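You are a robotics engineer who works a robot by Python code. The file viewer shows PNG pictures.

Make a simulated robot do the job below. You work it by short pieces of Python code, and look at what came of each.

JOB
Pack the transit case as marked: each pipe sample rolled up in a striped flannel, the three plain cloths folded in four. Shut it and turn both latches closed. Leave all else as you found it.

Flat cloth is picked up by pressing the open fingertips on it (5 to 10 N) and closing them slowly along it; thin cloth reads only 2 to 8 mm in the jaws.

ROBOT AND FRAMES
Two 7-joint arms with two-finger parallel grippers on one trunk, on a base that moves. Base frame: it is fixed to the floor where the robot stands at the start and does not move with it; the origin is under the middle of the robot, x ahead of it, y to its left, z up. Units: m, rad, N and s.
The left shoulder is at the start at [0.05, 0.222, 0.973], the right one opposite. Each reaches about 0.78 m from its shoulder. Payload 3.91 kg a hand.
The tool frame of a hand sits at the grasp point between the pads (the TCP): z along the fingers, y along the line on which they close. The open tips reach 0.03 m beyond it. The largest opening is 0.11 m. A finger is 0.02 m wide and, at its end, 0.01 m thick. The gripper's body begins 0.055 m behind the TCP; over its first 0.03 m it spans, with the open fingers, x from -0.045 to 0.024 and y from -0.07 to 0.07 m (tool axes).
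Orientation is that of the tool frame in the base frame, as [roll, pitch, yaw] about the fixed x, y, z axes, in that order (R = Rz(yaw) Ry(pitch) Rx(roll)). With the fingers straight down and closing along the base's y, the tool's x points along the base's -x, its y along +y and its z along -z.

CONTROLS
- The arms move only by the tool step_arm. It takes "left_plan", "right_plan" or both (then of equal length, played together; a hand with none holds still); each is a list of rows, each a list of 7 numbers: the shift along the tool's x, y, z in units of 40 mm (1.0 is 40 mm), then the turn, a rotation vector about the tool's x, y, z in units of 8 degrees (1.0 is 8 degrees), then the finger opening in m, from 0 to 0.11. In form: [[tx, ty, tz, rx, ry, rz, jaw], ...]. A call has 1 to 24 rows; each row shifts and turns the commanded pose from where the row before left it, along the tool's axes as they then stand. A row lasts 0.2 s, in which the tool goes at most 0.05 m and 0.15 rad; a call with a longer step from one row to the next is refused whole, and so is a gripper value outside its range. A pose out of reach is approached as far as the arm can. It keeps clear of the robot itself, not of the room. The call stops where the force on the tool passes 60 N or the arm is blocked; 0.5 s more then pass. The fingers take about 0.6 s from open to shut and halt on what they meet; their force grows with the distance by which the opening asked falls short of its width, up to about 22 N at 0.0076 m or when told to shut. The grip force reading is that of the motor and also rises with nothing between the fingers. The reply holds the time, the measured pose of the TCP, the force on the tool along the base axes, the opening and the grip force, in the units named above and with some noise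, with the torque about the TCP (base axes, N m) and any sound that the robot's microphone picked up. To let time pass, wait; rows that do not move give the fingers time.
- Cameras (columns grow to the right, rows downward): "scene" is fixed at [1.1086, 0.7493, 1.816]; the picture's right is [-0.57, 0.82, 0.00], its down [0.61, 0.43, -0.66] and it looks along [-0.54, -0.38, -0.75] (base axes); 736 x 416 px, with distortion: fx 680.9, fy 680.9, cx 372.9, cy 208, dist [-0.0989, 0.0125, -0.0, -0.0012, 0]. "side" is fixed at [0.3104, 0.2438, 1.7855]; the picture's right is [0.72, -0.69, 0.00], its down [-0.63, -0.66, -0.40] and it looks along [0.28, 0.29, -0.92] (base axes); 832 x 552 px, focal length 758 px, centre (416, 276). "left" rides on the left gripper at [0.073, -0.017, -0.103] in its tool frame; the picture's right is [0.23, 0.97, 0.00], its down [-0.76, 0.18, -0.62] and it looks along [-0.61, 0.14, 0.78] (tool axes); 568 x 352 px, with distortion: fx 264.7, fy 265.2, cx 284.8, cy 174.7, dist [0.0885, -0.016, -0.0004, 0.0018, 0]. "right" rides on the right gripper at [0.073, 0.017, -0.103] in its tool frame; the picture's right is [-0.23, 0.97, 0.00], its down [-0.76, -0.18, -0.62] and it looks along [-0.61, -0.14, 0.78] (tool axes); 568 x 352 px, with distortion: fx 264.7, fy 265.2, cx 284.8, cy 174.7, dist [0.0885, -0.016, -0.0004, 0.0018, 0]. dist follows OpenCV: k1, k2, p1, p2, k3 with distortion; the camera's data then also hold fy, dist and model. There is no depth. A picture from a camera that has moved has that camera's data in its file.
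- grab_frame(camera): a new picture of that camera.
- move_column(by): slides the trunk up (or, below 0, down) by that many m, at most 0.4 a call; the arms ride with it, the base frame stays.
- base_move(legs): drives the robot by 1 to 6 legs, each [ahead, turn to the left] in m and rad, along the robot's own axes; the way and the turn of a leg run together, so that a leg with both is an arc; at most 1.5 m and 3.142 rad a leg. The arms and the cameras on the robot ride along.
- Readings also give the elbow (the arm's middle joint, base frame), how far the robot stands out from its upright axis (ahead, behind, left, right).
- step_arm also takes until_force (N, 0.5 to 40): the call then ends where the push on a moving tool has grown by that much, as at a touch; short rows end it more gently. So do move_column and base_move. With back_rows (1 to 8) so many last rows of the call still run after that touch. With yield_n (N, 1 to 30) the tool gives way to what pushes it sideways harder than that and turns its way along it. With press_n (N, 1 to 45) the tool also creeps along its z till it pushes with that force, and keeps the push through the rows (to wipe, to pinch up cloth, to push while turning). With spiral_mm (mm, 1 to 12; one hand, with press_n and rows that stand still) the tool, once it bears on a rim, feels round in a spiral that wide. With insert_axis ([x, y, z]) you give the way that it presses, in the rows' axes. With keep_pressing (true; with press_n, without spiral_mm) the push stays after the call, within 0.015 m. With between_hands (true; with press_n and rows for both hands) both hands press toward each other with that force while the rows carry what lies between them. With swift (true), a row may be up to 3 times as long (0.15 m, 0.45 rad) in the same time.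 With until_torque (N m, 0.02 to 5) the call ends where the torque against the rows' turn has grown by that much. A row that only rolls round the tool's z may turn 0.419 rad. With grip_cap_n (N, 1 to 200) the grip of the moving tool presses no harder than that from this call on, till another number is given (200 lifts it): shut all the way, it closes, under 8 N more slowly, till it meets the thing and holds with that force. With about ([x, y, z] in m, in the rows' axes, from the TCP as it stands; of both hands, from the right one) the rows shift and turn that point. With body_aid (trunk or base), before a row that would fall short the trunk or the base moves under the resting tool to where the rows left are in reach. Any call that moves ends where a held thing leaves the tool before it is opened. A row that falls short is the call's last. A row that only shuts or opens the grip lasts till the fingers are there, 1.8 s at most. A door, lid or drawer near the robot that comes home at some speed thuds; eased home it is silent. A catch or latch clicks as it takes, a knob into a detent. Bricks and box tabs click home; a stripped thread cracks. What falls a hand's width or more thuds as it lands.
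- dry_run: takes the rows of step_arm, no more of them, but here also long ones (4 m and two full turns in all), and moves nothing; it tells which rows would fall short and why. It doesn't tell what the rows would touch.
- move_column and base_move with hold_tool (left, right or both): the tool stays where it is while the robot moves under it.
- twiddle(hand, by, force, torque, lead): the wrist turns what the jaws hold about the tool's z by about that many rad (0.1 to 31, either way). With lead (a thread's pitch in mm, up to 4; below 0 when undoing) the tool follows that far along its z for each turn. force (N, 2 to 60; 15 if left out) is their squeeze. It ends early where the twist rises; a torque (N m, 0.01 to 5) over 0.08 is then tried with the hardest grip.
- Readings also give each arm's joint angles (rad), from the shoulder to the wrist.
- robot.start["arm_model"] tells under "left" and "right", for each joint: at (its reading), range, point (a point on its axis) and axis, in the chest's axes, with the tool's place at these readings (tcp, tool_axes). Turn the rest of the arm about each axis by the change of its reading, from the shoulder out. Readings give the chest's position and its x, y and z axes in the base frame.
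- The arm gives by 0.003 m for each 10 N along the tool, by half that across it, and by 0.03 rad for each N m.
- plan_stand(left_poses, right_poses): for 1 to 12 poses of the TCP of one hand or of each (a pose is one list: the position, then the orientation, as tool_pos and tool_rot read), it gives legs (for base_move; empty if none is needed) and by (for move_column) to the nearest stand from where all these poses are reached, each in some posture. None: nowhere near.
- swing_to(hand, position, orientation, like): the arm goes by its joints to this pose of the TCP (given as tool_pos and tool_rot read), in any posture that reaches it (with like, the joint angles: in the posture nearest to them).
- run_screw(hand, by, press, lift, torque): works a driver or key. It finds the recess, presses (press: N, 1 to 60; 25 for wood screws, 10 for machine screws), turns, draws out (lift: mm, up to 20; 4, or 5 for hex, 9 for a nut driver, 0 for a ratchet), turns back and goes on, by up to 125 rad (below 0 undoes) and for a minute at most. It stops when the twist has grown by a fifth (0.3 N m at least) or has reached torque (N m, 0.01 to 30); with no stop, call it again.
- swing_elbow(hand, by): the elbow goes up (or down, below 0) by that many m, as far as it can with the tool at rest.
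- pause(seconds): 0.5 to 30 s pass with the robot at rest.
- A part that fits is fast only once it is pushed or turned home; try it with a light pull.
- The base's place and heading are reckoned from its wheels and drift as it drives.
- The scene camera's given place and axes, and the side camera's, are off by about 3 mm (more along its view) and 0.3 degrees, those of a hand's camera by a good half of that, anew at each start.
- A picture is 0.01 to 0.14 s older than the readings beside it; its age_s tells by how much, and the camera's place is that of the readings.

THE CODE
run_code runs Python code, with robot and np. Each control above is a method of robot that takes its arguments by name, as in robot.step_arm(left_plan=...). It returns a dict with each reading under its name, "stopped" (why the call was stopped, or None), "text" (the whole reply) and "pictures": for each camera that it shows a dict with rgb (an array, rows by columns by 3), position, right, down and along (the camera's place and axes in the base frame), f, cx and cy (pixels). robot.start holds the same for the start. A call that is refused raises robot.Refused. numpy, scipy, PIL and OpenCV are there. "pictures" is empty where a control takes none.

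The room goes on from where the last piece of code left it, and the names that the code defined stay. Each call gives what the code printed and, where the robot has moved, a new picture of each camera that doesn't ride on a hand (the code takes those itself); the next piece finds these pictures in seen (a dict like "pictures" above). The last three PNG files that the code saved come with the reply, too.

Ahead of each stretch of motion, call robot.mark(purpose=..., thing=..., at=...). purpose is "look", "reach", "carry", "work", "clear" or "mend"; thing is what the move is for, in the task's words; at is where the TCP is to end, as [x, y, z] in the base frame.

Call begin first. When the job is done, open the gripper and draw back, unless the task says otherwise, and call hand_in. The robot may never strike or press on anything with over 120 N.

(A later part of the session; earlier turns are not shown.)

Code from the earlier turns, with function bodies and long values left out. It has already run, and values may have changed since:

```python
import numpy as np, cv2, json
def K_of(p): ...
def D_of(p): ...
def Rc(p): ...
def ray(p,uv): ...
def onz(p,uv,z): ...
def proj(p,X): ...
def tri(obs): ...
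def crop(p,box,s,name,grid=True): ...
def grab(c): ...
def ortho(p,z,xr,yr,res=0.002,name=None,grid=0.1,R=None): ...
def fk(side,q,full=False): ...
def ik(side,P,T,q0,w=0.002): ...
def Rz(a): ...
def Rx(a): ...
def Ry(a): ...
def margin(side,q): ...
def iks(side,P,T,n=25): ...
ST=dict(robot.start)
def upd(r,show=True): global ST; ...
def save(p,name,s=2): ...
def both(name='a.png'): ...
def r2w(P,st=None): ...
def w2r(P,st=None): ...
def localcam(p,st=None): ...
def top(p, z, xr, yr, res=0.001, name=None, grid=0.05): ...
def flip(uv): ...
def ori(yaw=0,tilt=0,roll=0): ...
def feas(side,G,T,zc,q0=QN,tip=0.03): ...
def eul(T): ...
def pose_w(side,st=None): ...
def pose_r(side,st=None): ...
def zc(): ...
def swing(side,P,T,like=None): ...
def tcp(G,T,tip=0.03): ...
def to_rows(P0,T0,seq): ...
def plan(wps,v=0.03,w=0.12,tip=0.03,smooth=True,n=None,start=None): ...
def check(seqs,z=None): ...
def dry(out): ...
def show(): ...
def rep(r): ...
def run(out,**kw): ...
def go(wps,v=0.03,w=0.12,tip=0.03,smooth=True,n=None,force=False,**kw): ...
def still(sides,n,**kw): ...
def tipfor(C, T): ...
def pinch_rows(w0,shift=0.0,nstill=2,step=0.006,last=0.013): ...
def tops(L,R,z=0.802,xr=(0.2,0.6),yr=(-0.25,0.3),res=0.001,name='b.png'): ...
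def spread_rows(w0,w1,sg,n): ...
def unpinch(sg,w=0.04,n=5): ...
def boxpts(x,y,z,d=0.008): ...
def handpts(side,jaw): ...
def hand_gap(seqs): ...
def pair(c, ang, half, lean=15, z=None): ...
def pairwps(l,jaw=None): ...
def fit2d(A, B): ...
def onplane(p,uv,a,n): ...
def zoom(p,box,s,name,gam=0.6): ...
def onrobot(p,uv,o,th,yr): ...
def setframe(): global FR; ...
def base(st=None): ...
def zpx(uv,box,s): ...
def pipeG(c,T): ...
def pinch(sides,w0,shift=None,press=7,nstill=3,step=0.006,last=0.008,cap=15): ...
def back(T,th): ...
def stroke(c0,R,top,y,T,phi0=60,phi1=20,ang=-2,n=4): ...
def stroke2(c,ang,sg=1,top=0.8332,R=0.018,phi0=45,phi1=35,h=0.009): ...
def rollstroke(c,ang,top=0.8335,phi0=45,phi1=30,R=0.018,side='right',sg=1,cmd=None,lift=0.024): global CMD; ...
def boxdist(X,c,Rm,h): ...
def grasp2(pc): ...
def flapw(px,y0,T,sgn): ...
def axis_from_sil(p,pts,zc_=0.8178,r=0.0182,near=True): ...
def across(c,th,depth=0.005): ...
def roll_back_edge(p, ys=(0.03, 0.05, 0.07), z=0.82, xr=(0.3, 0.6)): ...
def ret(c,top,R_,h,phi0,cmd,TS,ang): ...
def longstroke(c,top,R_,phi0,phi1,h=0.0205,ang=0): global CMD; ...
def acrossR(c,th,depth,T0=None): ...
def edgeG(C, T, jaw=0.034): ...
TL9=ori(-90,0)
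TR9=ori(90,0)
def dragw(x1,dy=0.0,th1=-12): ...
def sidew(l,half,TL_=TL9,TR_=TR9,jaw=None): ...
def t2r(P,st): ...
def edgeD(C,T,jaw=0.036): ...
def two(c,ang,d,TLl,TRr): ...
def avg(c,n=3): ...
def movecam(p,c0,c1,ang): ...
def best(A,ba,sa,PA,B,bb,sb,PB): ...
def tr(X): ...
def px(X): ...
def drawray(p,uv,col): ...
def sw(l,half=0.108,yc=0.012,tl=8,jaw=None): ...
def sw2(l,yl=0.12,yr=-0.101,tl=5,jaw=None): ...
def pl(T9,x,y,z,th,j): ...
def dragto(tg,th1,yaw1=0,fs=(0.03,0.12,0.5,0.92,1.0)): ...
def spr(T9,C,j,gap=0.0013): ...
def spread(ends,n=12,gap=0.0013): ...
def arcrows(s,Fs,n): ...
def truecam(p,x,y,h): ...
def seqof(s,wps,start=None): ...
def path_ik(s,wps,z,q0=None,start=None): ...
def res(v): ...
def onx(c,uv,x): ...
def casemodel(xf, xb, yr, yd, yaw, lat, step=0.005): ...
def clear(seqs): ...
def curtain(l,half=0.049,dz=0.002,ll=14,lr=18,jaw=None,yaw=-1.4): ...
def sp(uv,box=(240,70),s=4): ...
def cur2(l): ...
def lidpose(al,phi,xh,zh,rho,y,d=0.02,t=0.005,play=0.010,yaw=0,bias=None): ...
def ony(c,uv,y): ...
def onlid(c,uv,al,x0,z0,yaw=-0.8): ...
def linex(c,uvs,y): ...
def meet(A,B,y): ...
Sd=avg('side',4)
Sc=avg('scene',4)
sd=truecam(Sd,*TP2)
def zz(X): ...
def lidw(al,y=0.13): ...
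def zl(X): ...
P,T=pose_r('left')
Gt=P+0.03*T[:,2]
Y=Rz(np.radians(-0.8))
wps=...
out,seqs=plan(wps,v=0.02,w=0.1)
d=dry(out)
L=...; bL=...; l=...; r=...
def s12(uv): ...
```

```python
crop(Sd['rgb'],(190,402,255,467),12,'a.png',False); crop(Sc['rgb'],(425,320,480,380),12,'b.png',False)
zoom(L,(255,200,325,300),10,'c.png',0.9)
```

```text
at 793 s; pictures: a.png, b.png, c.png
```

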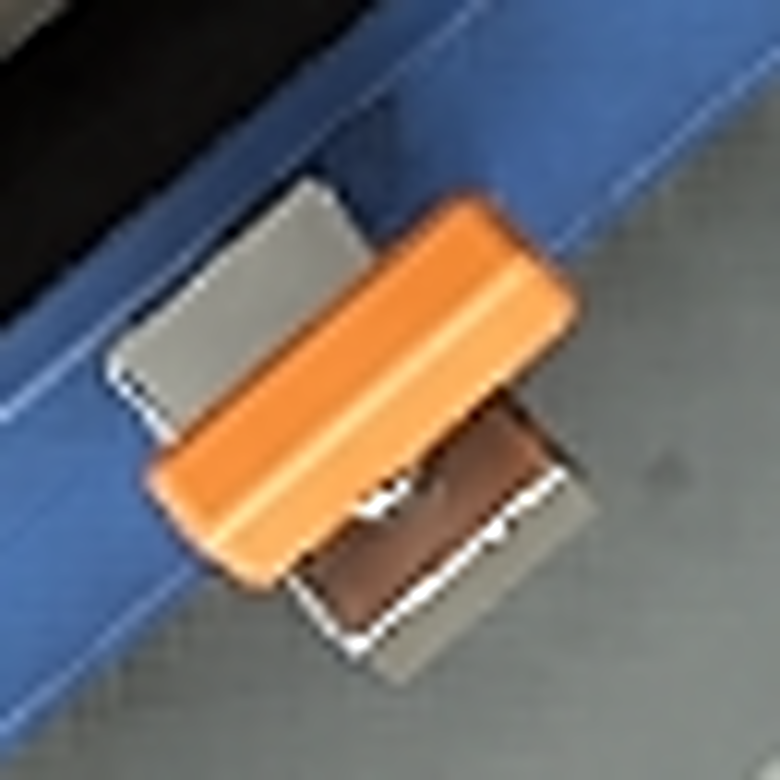

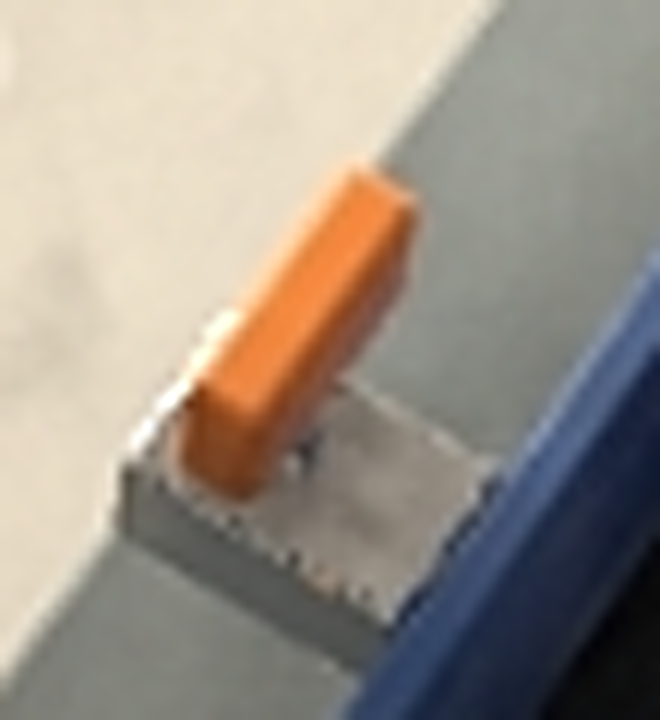

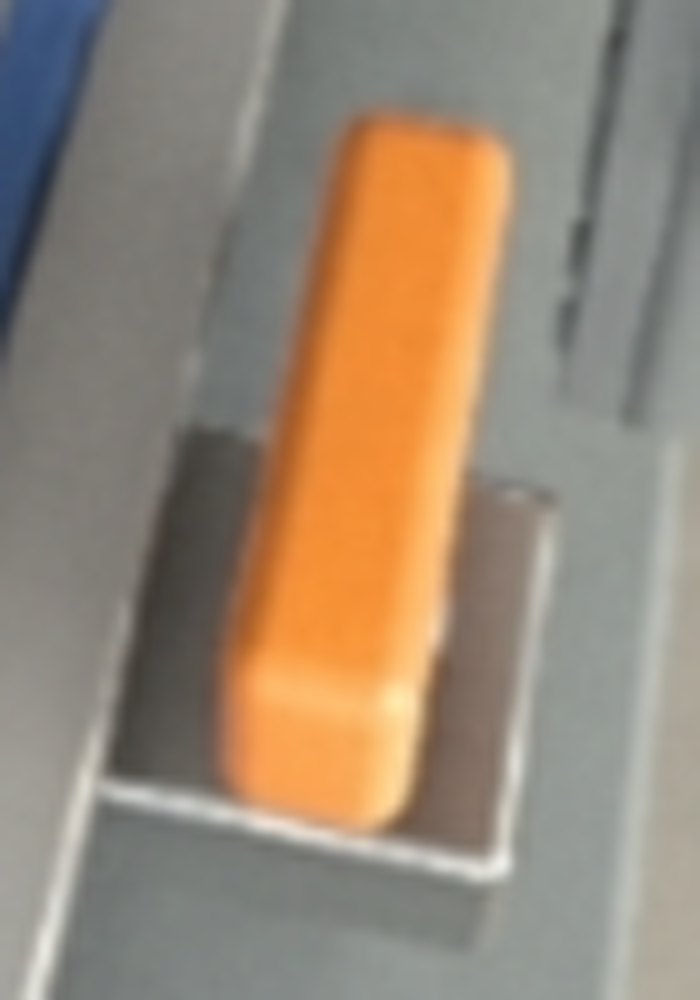

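```python
Y=Rz(np.radians(-0.2))
wps={'left':[([0.3856,0.2828,0.915],Y@TL9,0.03),([0.3853,0.2828,0.8925],Y@TL9,0.028)],'right':[([0.3897,-0.051,0.915],Y@TR9,0.03),([0.3897,-0.051,0.8915],Y@TR9,0.028)]}
out,seqs=plan(wps,v=0.012); d=dry(out); print(len(out['left']),d)
if 'every row is in reach' in d:
    run(out,grip_cap_n=200)
    L,R=both('a.png')
```

```text
5 every row is in reach
t 794.1 stopped None zc 1.219 ["left joints allow a turn about the tool's z of: [2.269, -3.665]", "right joints allow a turn about the tool's z of: [3.142, -2.793]"]
   left tip [0.3855 0.2826 0.8929] z-axis [ 0.    0.01 -1.  ] y-axis [ 1. -0.  0.] F [-1.   0.   0.5] jaw 0.0283 0.0 q [ 1.29  1.13 -1.6   1.98  1.34 -1.36 -0.7 ]
   right tip [ 0.3895 -0.0512  0.8915] z-axis [ 0. -0. -1.] y-axis [-1.  0. -0.] F [ 0.9 -2.7  0.1] jaw 0.027 0.1 q [ 1.71  0.32 -2.1   1.8   1.6  -1.07 -0.13]
at 794 s; pictures: scene, side, a.png
```

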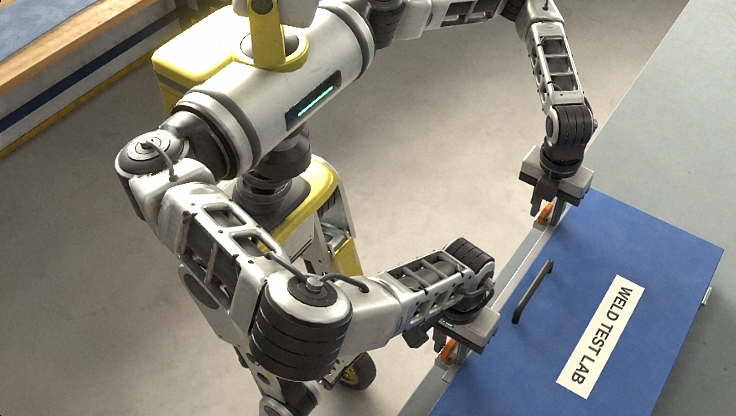

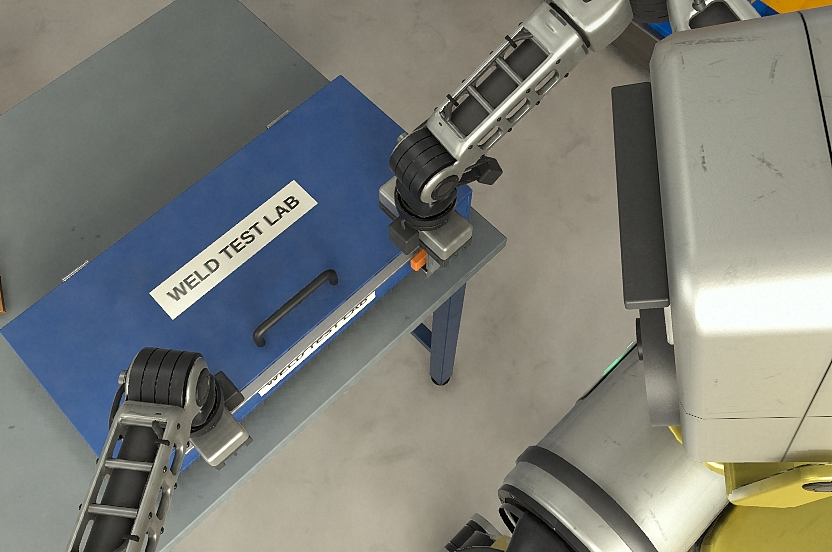

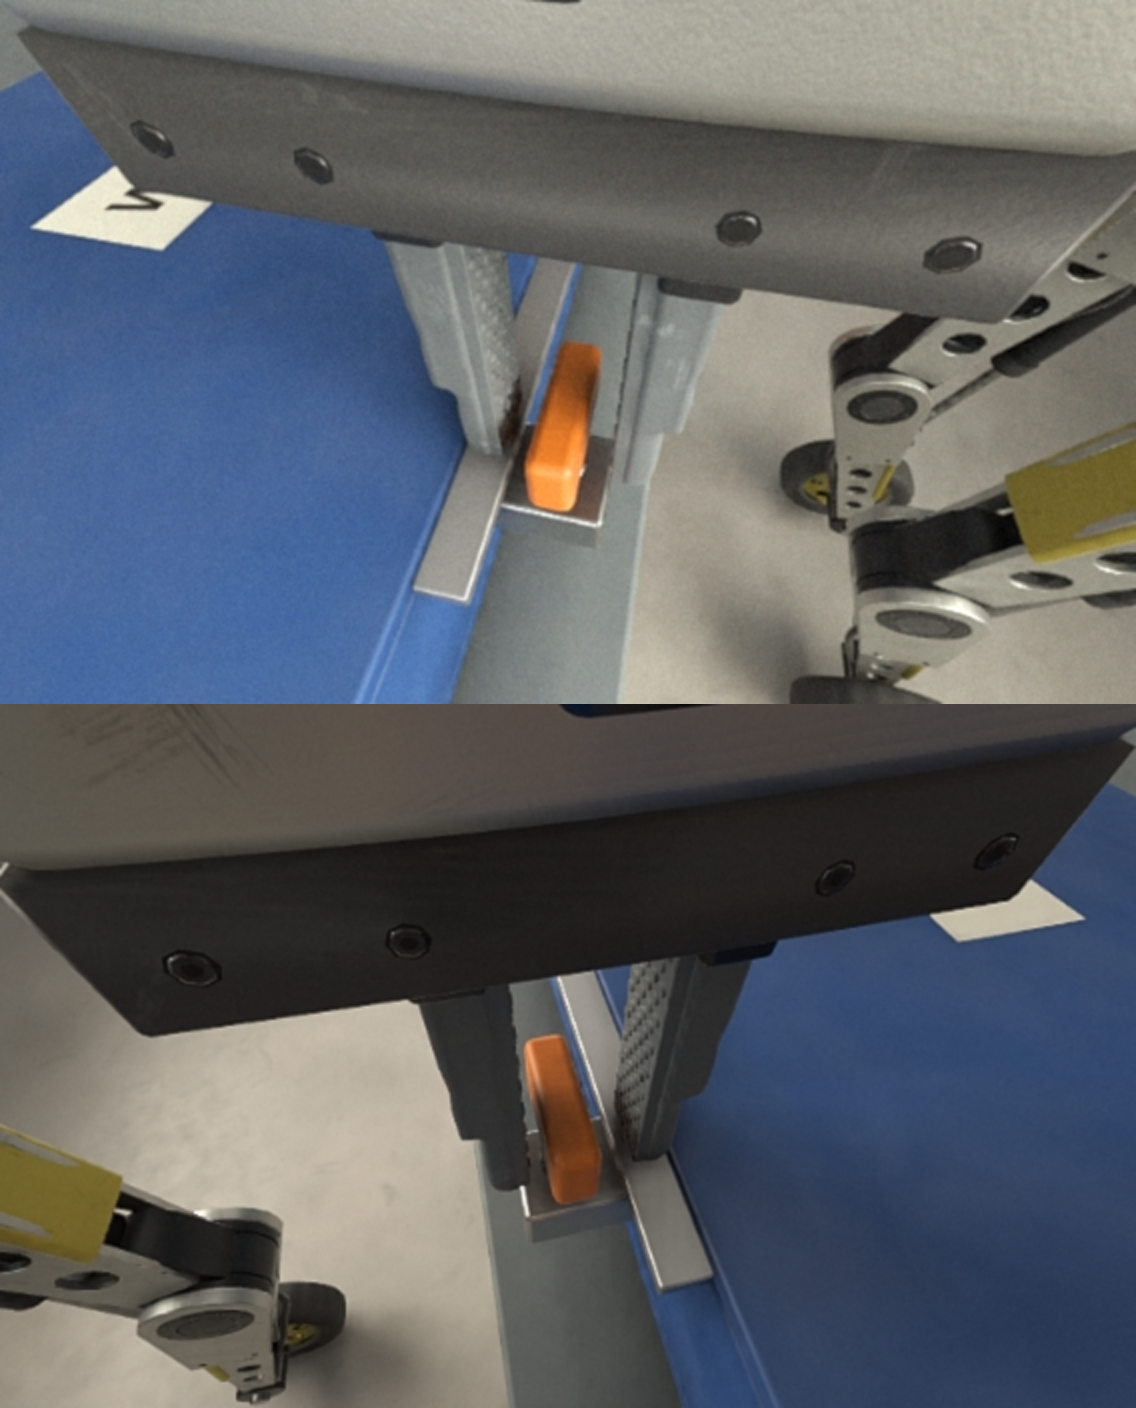

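```python
l1_,r1_=l,r; l=localcam(L); r=localcam(R)
for s,c0,c1,pairs in [('left',l1_,l,[((490,410),(585,344)),((436,693),(550,470)),((550,598),(612,440)),((527,783),(601,524))]),('right',r1_,r,[((375,431),(544,1037)),((448,710),(576,1158)),((352,803),(528,1219))])]:
    P,T=pose_r(s); Gt=P+0.03*T[:,2]
    for a,b in pairs:
        X,e=tri([(c0,zpx(a,bL,5)),(c1,flip(b))]); print(s,X.round(4),(X-Gt).round(4),e)
    for a,b in pairs[:2]: print('   at z .906',(onz(c1,flip(b),0.906)-Gt).round(4))
```

```text
left [0.3847 0.2607 0.911 ] [-0.0009 -0.0219  0.018 ] [array([-1. ,  0.4]), array([ 1.3, -0.5])]
left [0.3847 0.3005 0.9116] [-0.0009  0.0179  0.0187] [array([-0.7,  0.5]), array([ 0.9, -0.6])]
left [0.3724 0.2753 0.8869] [-0.0132 -0.0073 -0.006 ] [array([-0.2,  0.1]), array([ 0.2, -0.1])]
left [0.3713 0.299  0.8818] [-0.0142  0.0164 -0.0111] [array([-0.6,  0.4]), array([ 0.7, -0.5])]
   at z .906 [-0.0008 -0.0263  0.0131]
   at z .906 [-0.0004  0.0149  0.0131]
right [ 0.3884 -0.0311  0.9147] [-0.0011  0.0201  0.0232] [array([-0.,  0.]), array([ 0., -0.])]
right [ 0.3877 -0.0708  0.9185] [-0.0018 -0.0195  0.027 ] [array([ 0.3, -0. ]), array([-0.4,  0. ])]
right [ 0.3755 -0.0688  0.8864] [-0.0139 -0.0176 -0.0051] [array([ 0.3, -0.1]), array([-0.4,  0.1])]
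   at z .906 [0.0002 0.0275 0.0145]
   at z .906 [-0.0002 -0.0131  0.0145]
at 794 s; pictures: none, as the robot has not moved
```

```python
robot.mark(purpose='work',thing='both latches',at=r2w([0.389,-0.051,0.9215]).tolist())
run({'left':[[0,-0.0008/0.04,0,0,0,0,0.0]],'right':[[0,0.001/0.04,0,0,0,0,0.0]]})
print(ST['left_moment'],ST['right_moment'])
out={'left':[[0,0,0,0,0,-7.5/8,0.0]]*12,'right':[[0,0,0,0,0,7.5/8,0.0]]*12}
d=dry(out); print(d)
if 'every row is in reach' in d and min(ST['left_opening'],ST['right_opening'])>0.005:
    run(out,until_torque=0.4); print(ST['left_moment'],ST['right_moment'])
    L,R=both('a.png')
```

```text
t 794.6 stopped None zc 1.219 ["left joints allow a turn about the tool's z of: [2.269, -3.665]", "right joints allow a turn about the tool's z of: [3.142, -2.793]"]
   left tip [0.3847 0.2825 0.8931] z-axis [ 0.    0.01 -1.  ] y-axis [1. 0. 0.] F [ 1.4 -0.1  1.6] jaw 0.0118 22.3 q [ 1.29  1.13 -1.6   1.98  1.34 -1.36 -0.7 ]
   right tip [ 0.3861 -0.0511  0.8914] z-axis [-0. -0. -1.] y-axis [-1.  0.  0.] F [-3.6 -3.6  4. ] jaw 0.0118 21.8 q [ 1.71  0.32 -2.1   1.81  1.6  -1.07 -0.12]
[-0.05, 0.06, 0.14] [-0.09, 0.37, 0.0]
every row is in reach
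t 798.2 stopped None zc 1.218 ["left joints allow a turn about the tool's z of: [3.84, -2.094]", "right joints allow a turn about the tool's z of: [1.571, -4.363]", 'heard: click, click']
   left tip [0.3904 0.2883 0.8931] z-axis [ 0.01  0.01 -1.  ] y-axis [-0.01  1.    0.01] F [ 9.2  9.3 -0.7] jaw 0.0118 22.5 q [ 1.23  1.14 -1.52  1.96  1.32 -1.39  0.85]
   right tip [ 0.3881 -0.0531  0.8914] z-axis [-0. -0. -1.] y-axis [-0.01  1.   -0.  ] F [ 0.1 -9.3  1.3] jaw 0.0118 22.3 q [ 1.74  0.31 -2.13  1.81  1.62 -1.04  1.44]
[0.25, 0.29, -0.09] [-0.29, 0.18, -0.09]
at 798 s; pictures: scene, side, a.png
```

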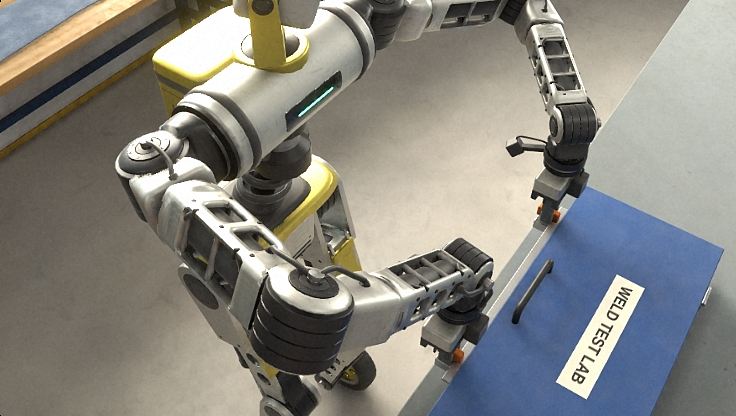

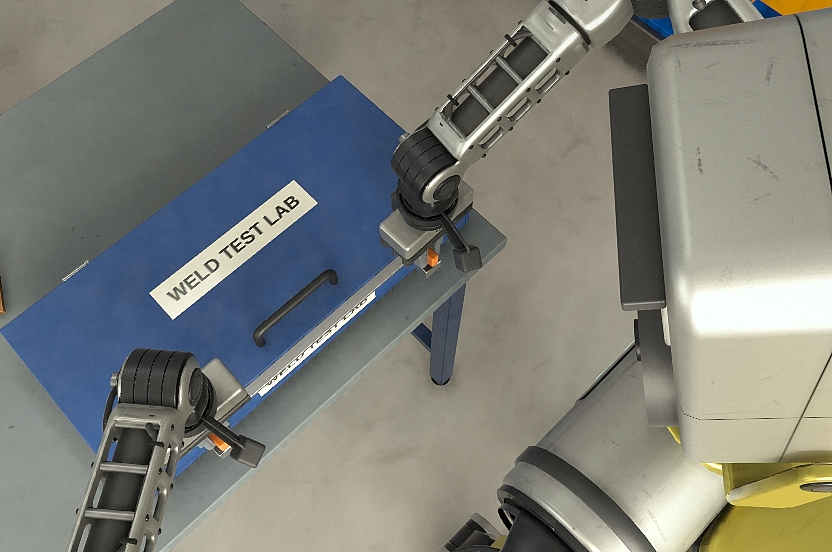

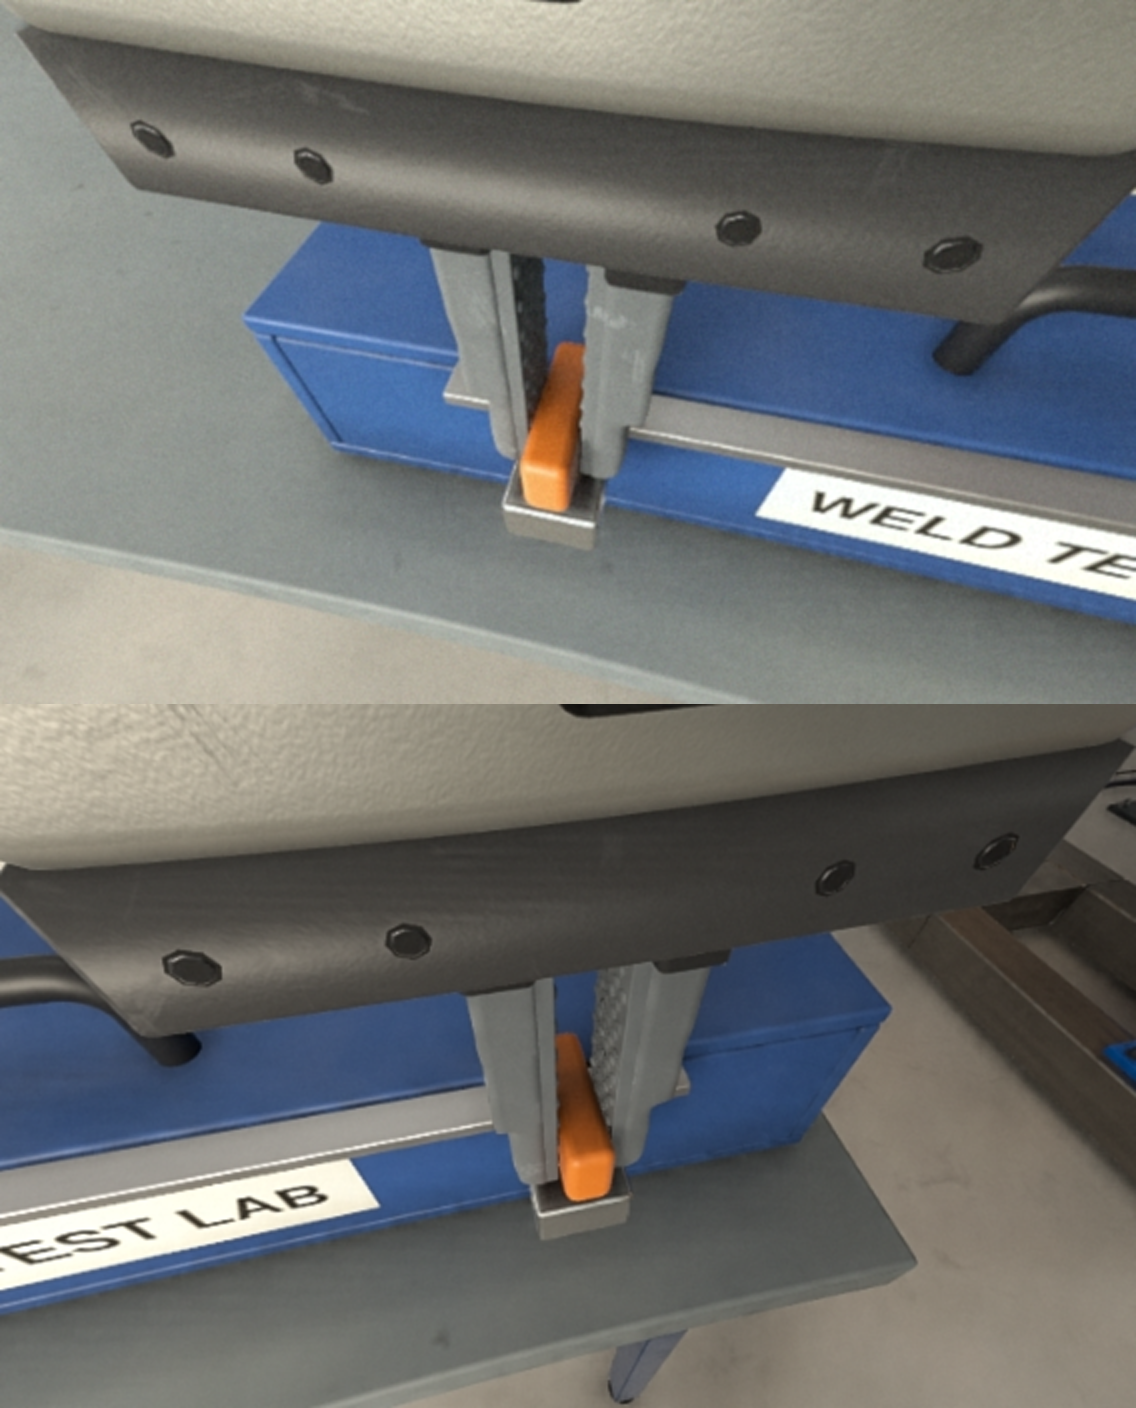

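```python
robot.mark(purpose='clear',thing='both latches',at=r2w([0.33,-0.2,1.06]).tolist())
run({s:[[0,0,0,0,0,0,0.04]] for s in ['left','right']})
if min(ST['left_opening'],ST['right_opening'])>0.03:
    w={}
    for s,end in (('left',[0.335,0.33,1.03]),('right',[0.335,-0.17,1.03])):
        P,T=pose_r(s); G=P+0.03*T[:,2]; w[s]=[(G+[0,0,0.045],T,0.045),(end,ori(-15 if s=='left' else 15,5),0.07)]
    out,seqs=plan(w,v=0.022,w=0.1); d=dry(out); print(len(out['left']),check(seqs),d)
    if 'every row is in reach' in d: run(out)
L,R=both('a.png'); Sd=avg('side',4); crop(Sd['rgb'],(150,190,510,500),3,'b.png',False)
```

```text
t 798.8 stopped None zc 1.218 ["left joints allow a turn about the tool's z of: [3.84, -2.094]", "right joints allow a turn about the tool's z of: [1.571, -4.363]"]
   left tip [0.3842 0.2828 0.8929] z-axis [-0.  0. -1.] y-axis [0. 1. 0.] F [ 1.9  0.9 -0.4] jaw 0.0398 0.0 q [ 1.22  1.13 -1.52  1.98  1.33 -1.39  0.86]
   right tip [ 0.3885 -0.05    0.8913] z-axis [ 0.  0. -1.] y-axis [-0.01  1.    0.  ] F [ 1.9 -3.4 -2. ] jaw 0.0398 0.0 q [ 1.74  0.3  -2.13  1.81  1.61 -1.04  1.44]
10 {'left': (np.float64(0.0), np.float64(0.27), array([ 1.46,  1.49, -1.33,  2.24,  1.6 , -1.6 ,  0.49])), 'right': (np.float64(0.0), np.float64(0.2), array([ 2.13,  0.88, -2.06,  2.31,  1.73, -1.27,  1.07]))} every row is in reach
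t 801.2 stopped None zc 1.219 ["left joints allow a turn about the tool's z of: [3.491, -2.443]", "right joints allow a turn about the tool's z of: [2.094, -4.014]"]
   left tip [0.3346 0.3295 1.0292] z-axis [ 0.09 -0.02 -1.  ] y-axis [0.26 0.97 0.  ] F [ 0.4 -1.8 -0.2] jaw 0.0699 0.0 q [ 1.46  1.49 -1.34  2.25  1.6  -1.59  0.5 ]
   right tip [ 0.3344 -0.1702  1.0301] z-axis [ 0.08  0.03 -1.  ] y-axis [-0.25  0.97  0.01] F [ 1.  -1.7 -2.7] jaw 0.0702 0.0 q [ 2.14  0.88 -2.07  2.31  1.73 -1.26  1.08]
at 801 s; pictures: scene, side, a.png, b.png
```

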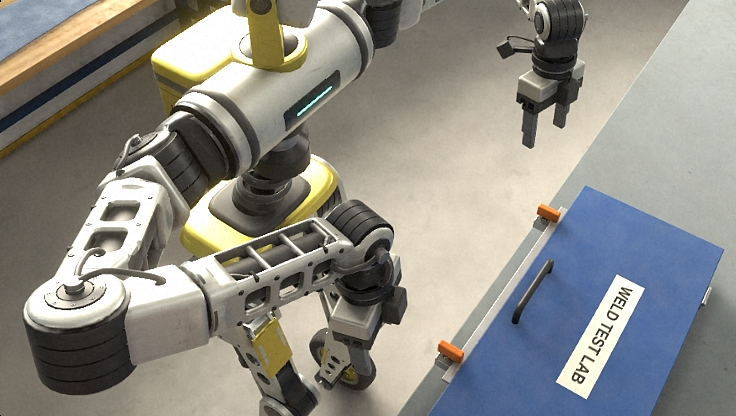

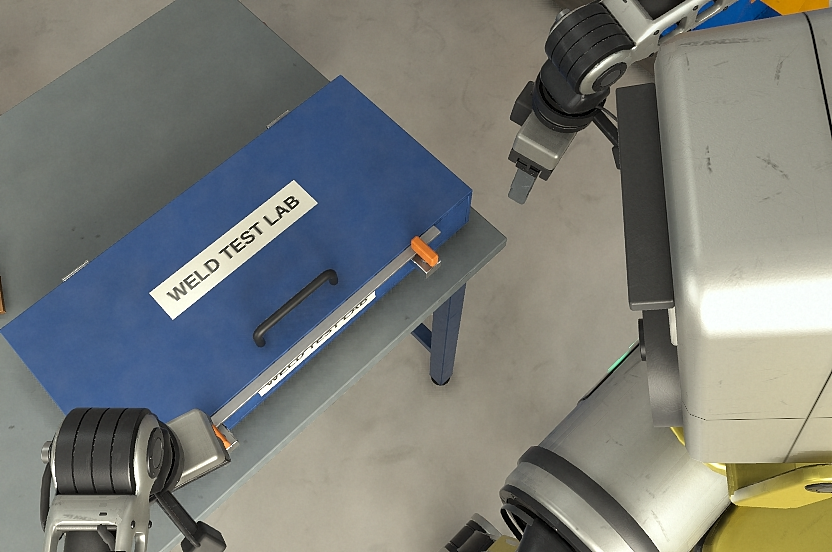

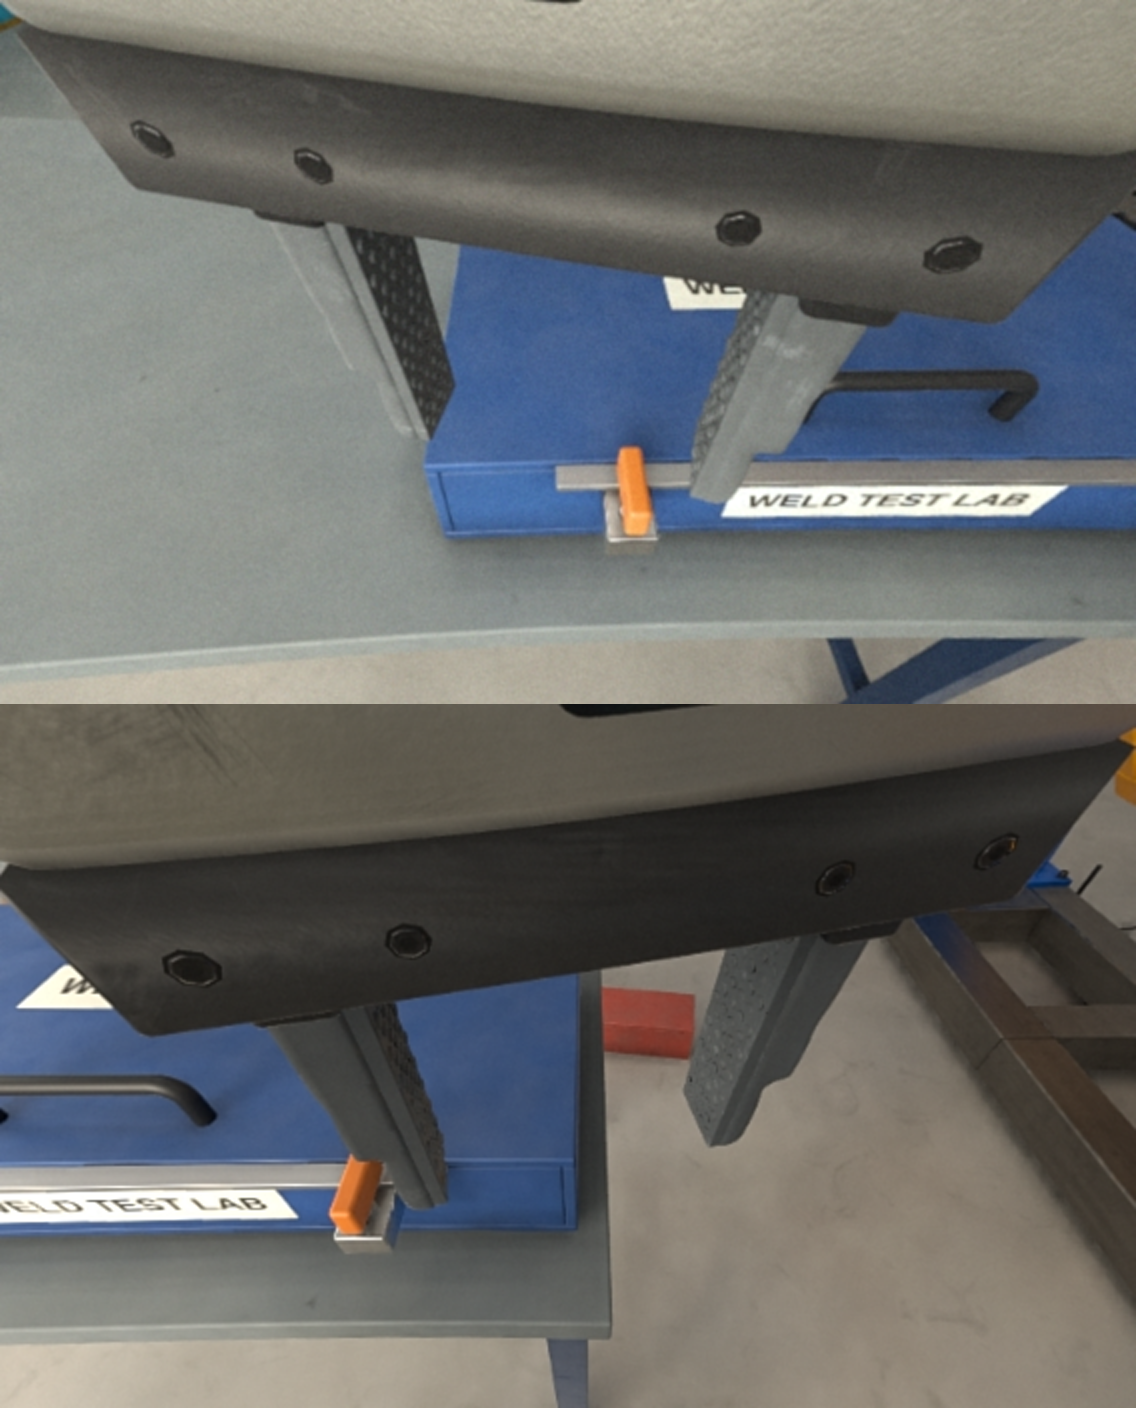

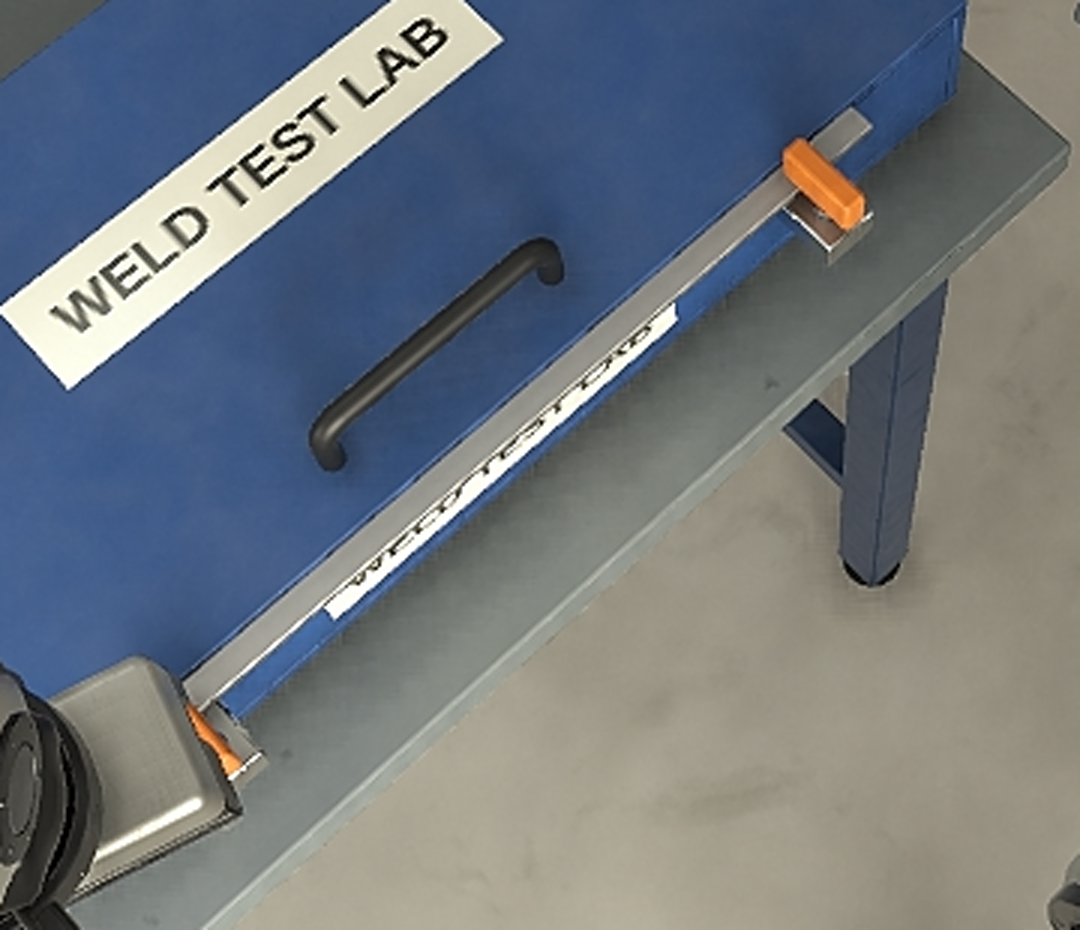

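Request:
hand_in()

```text
Handed in.
```

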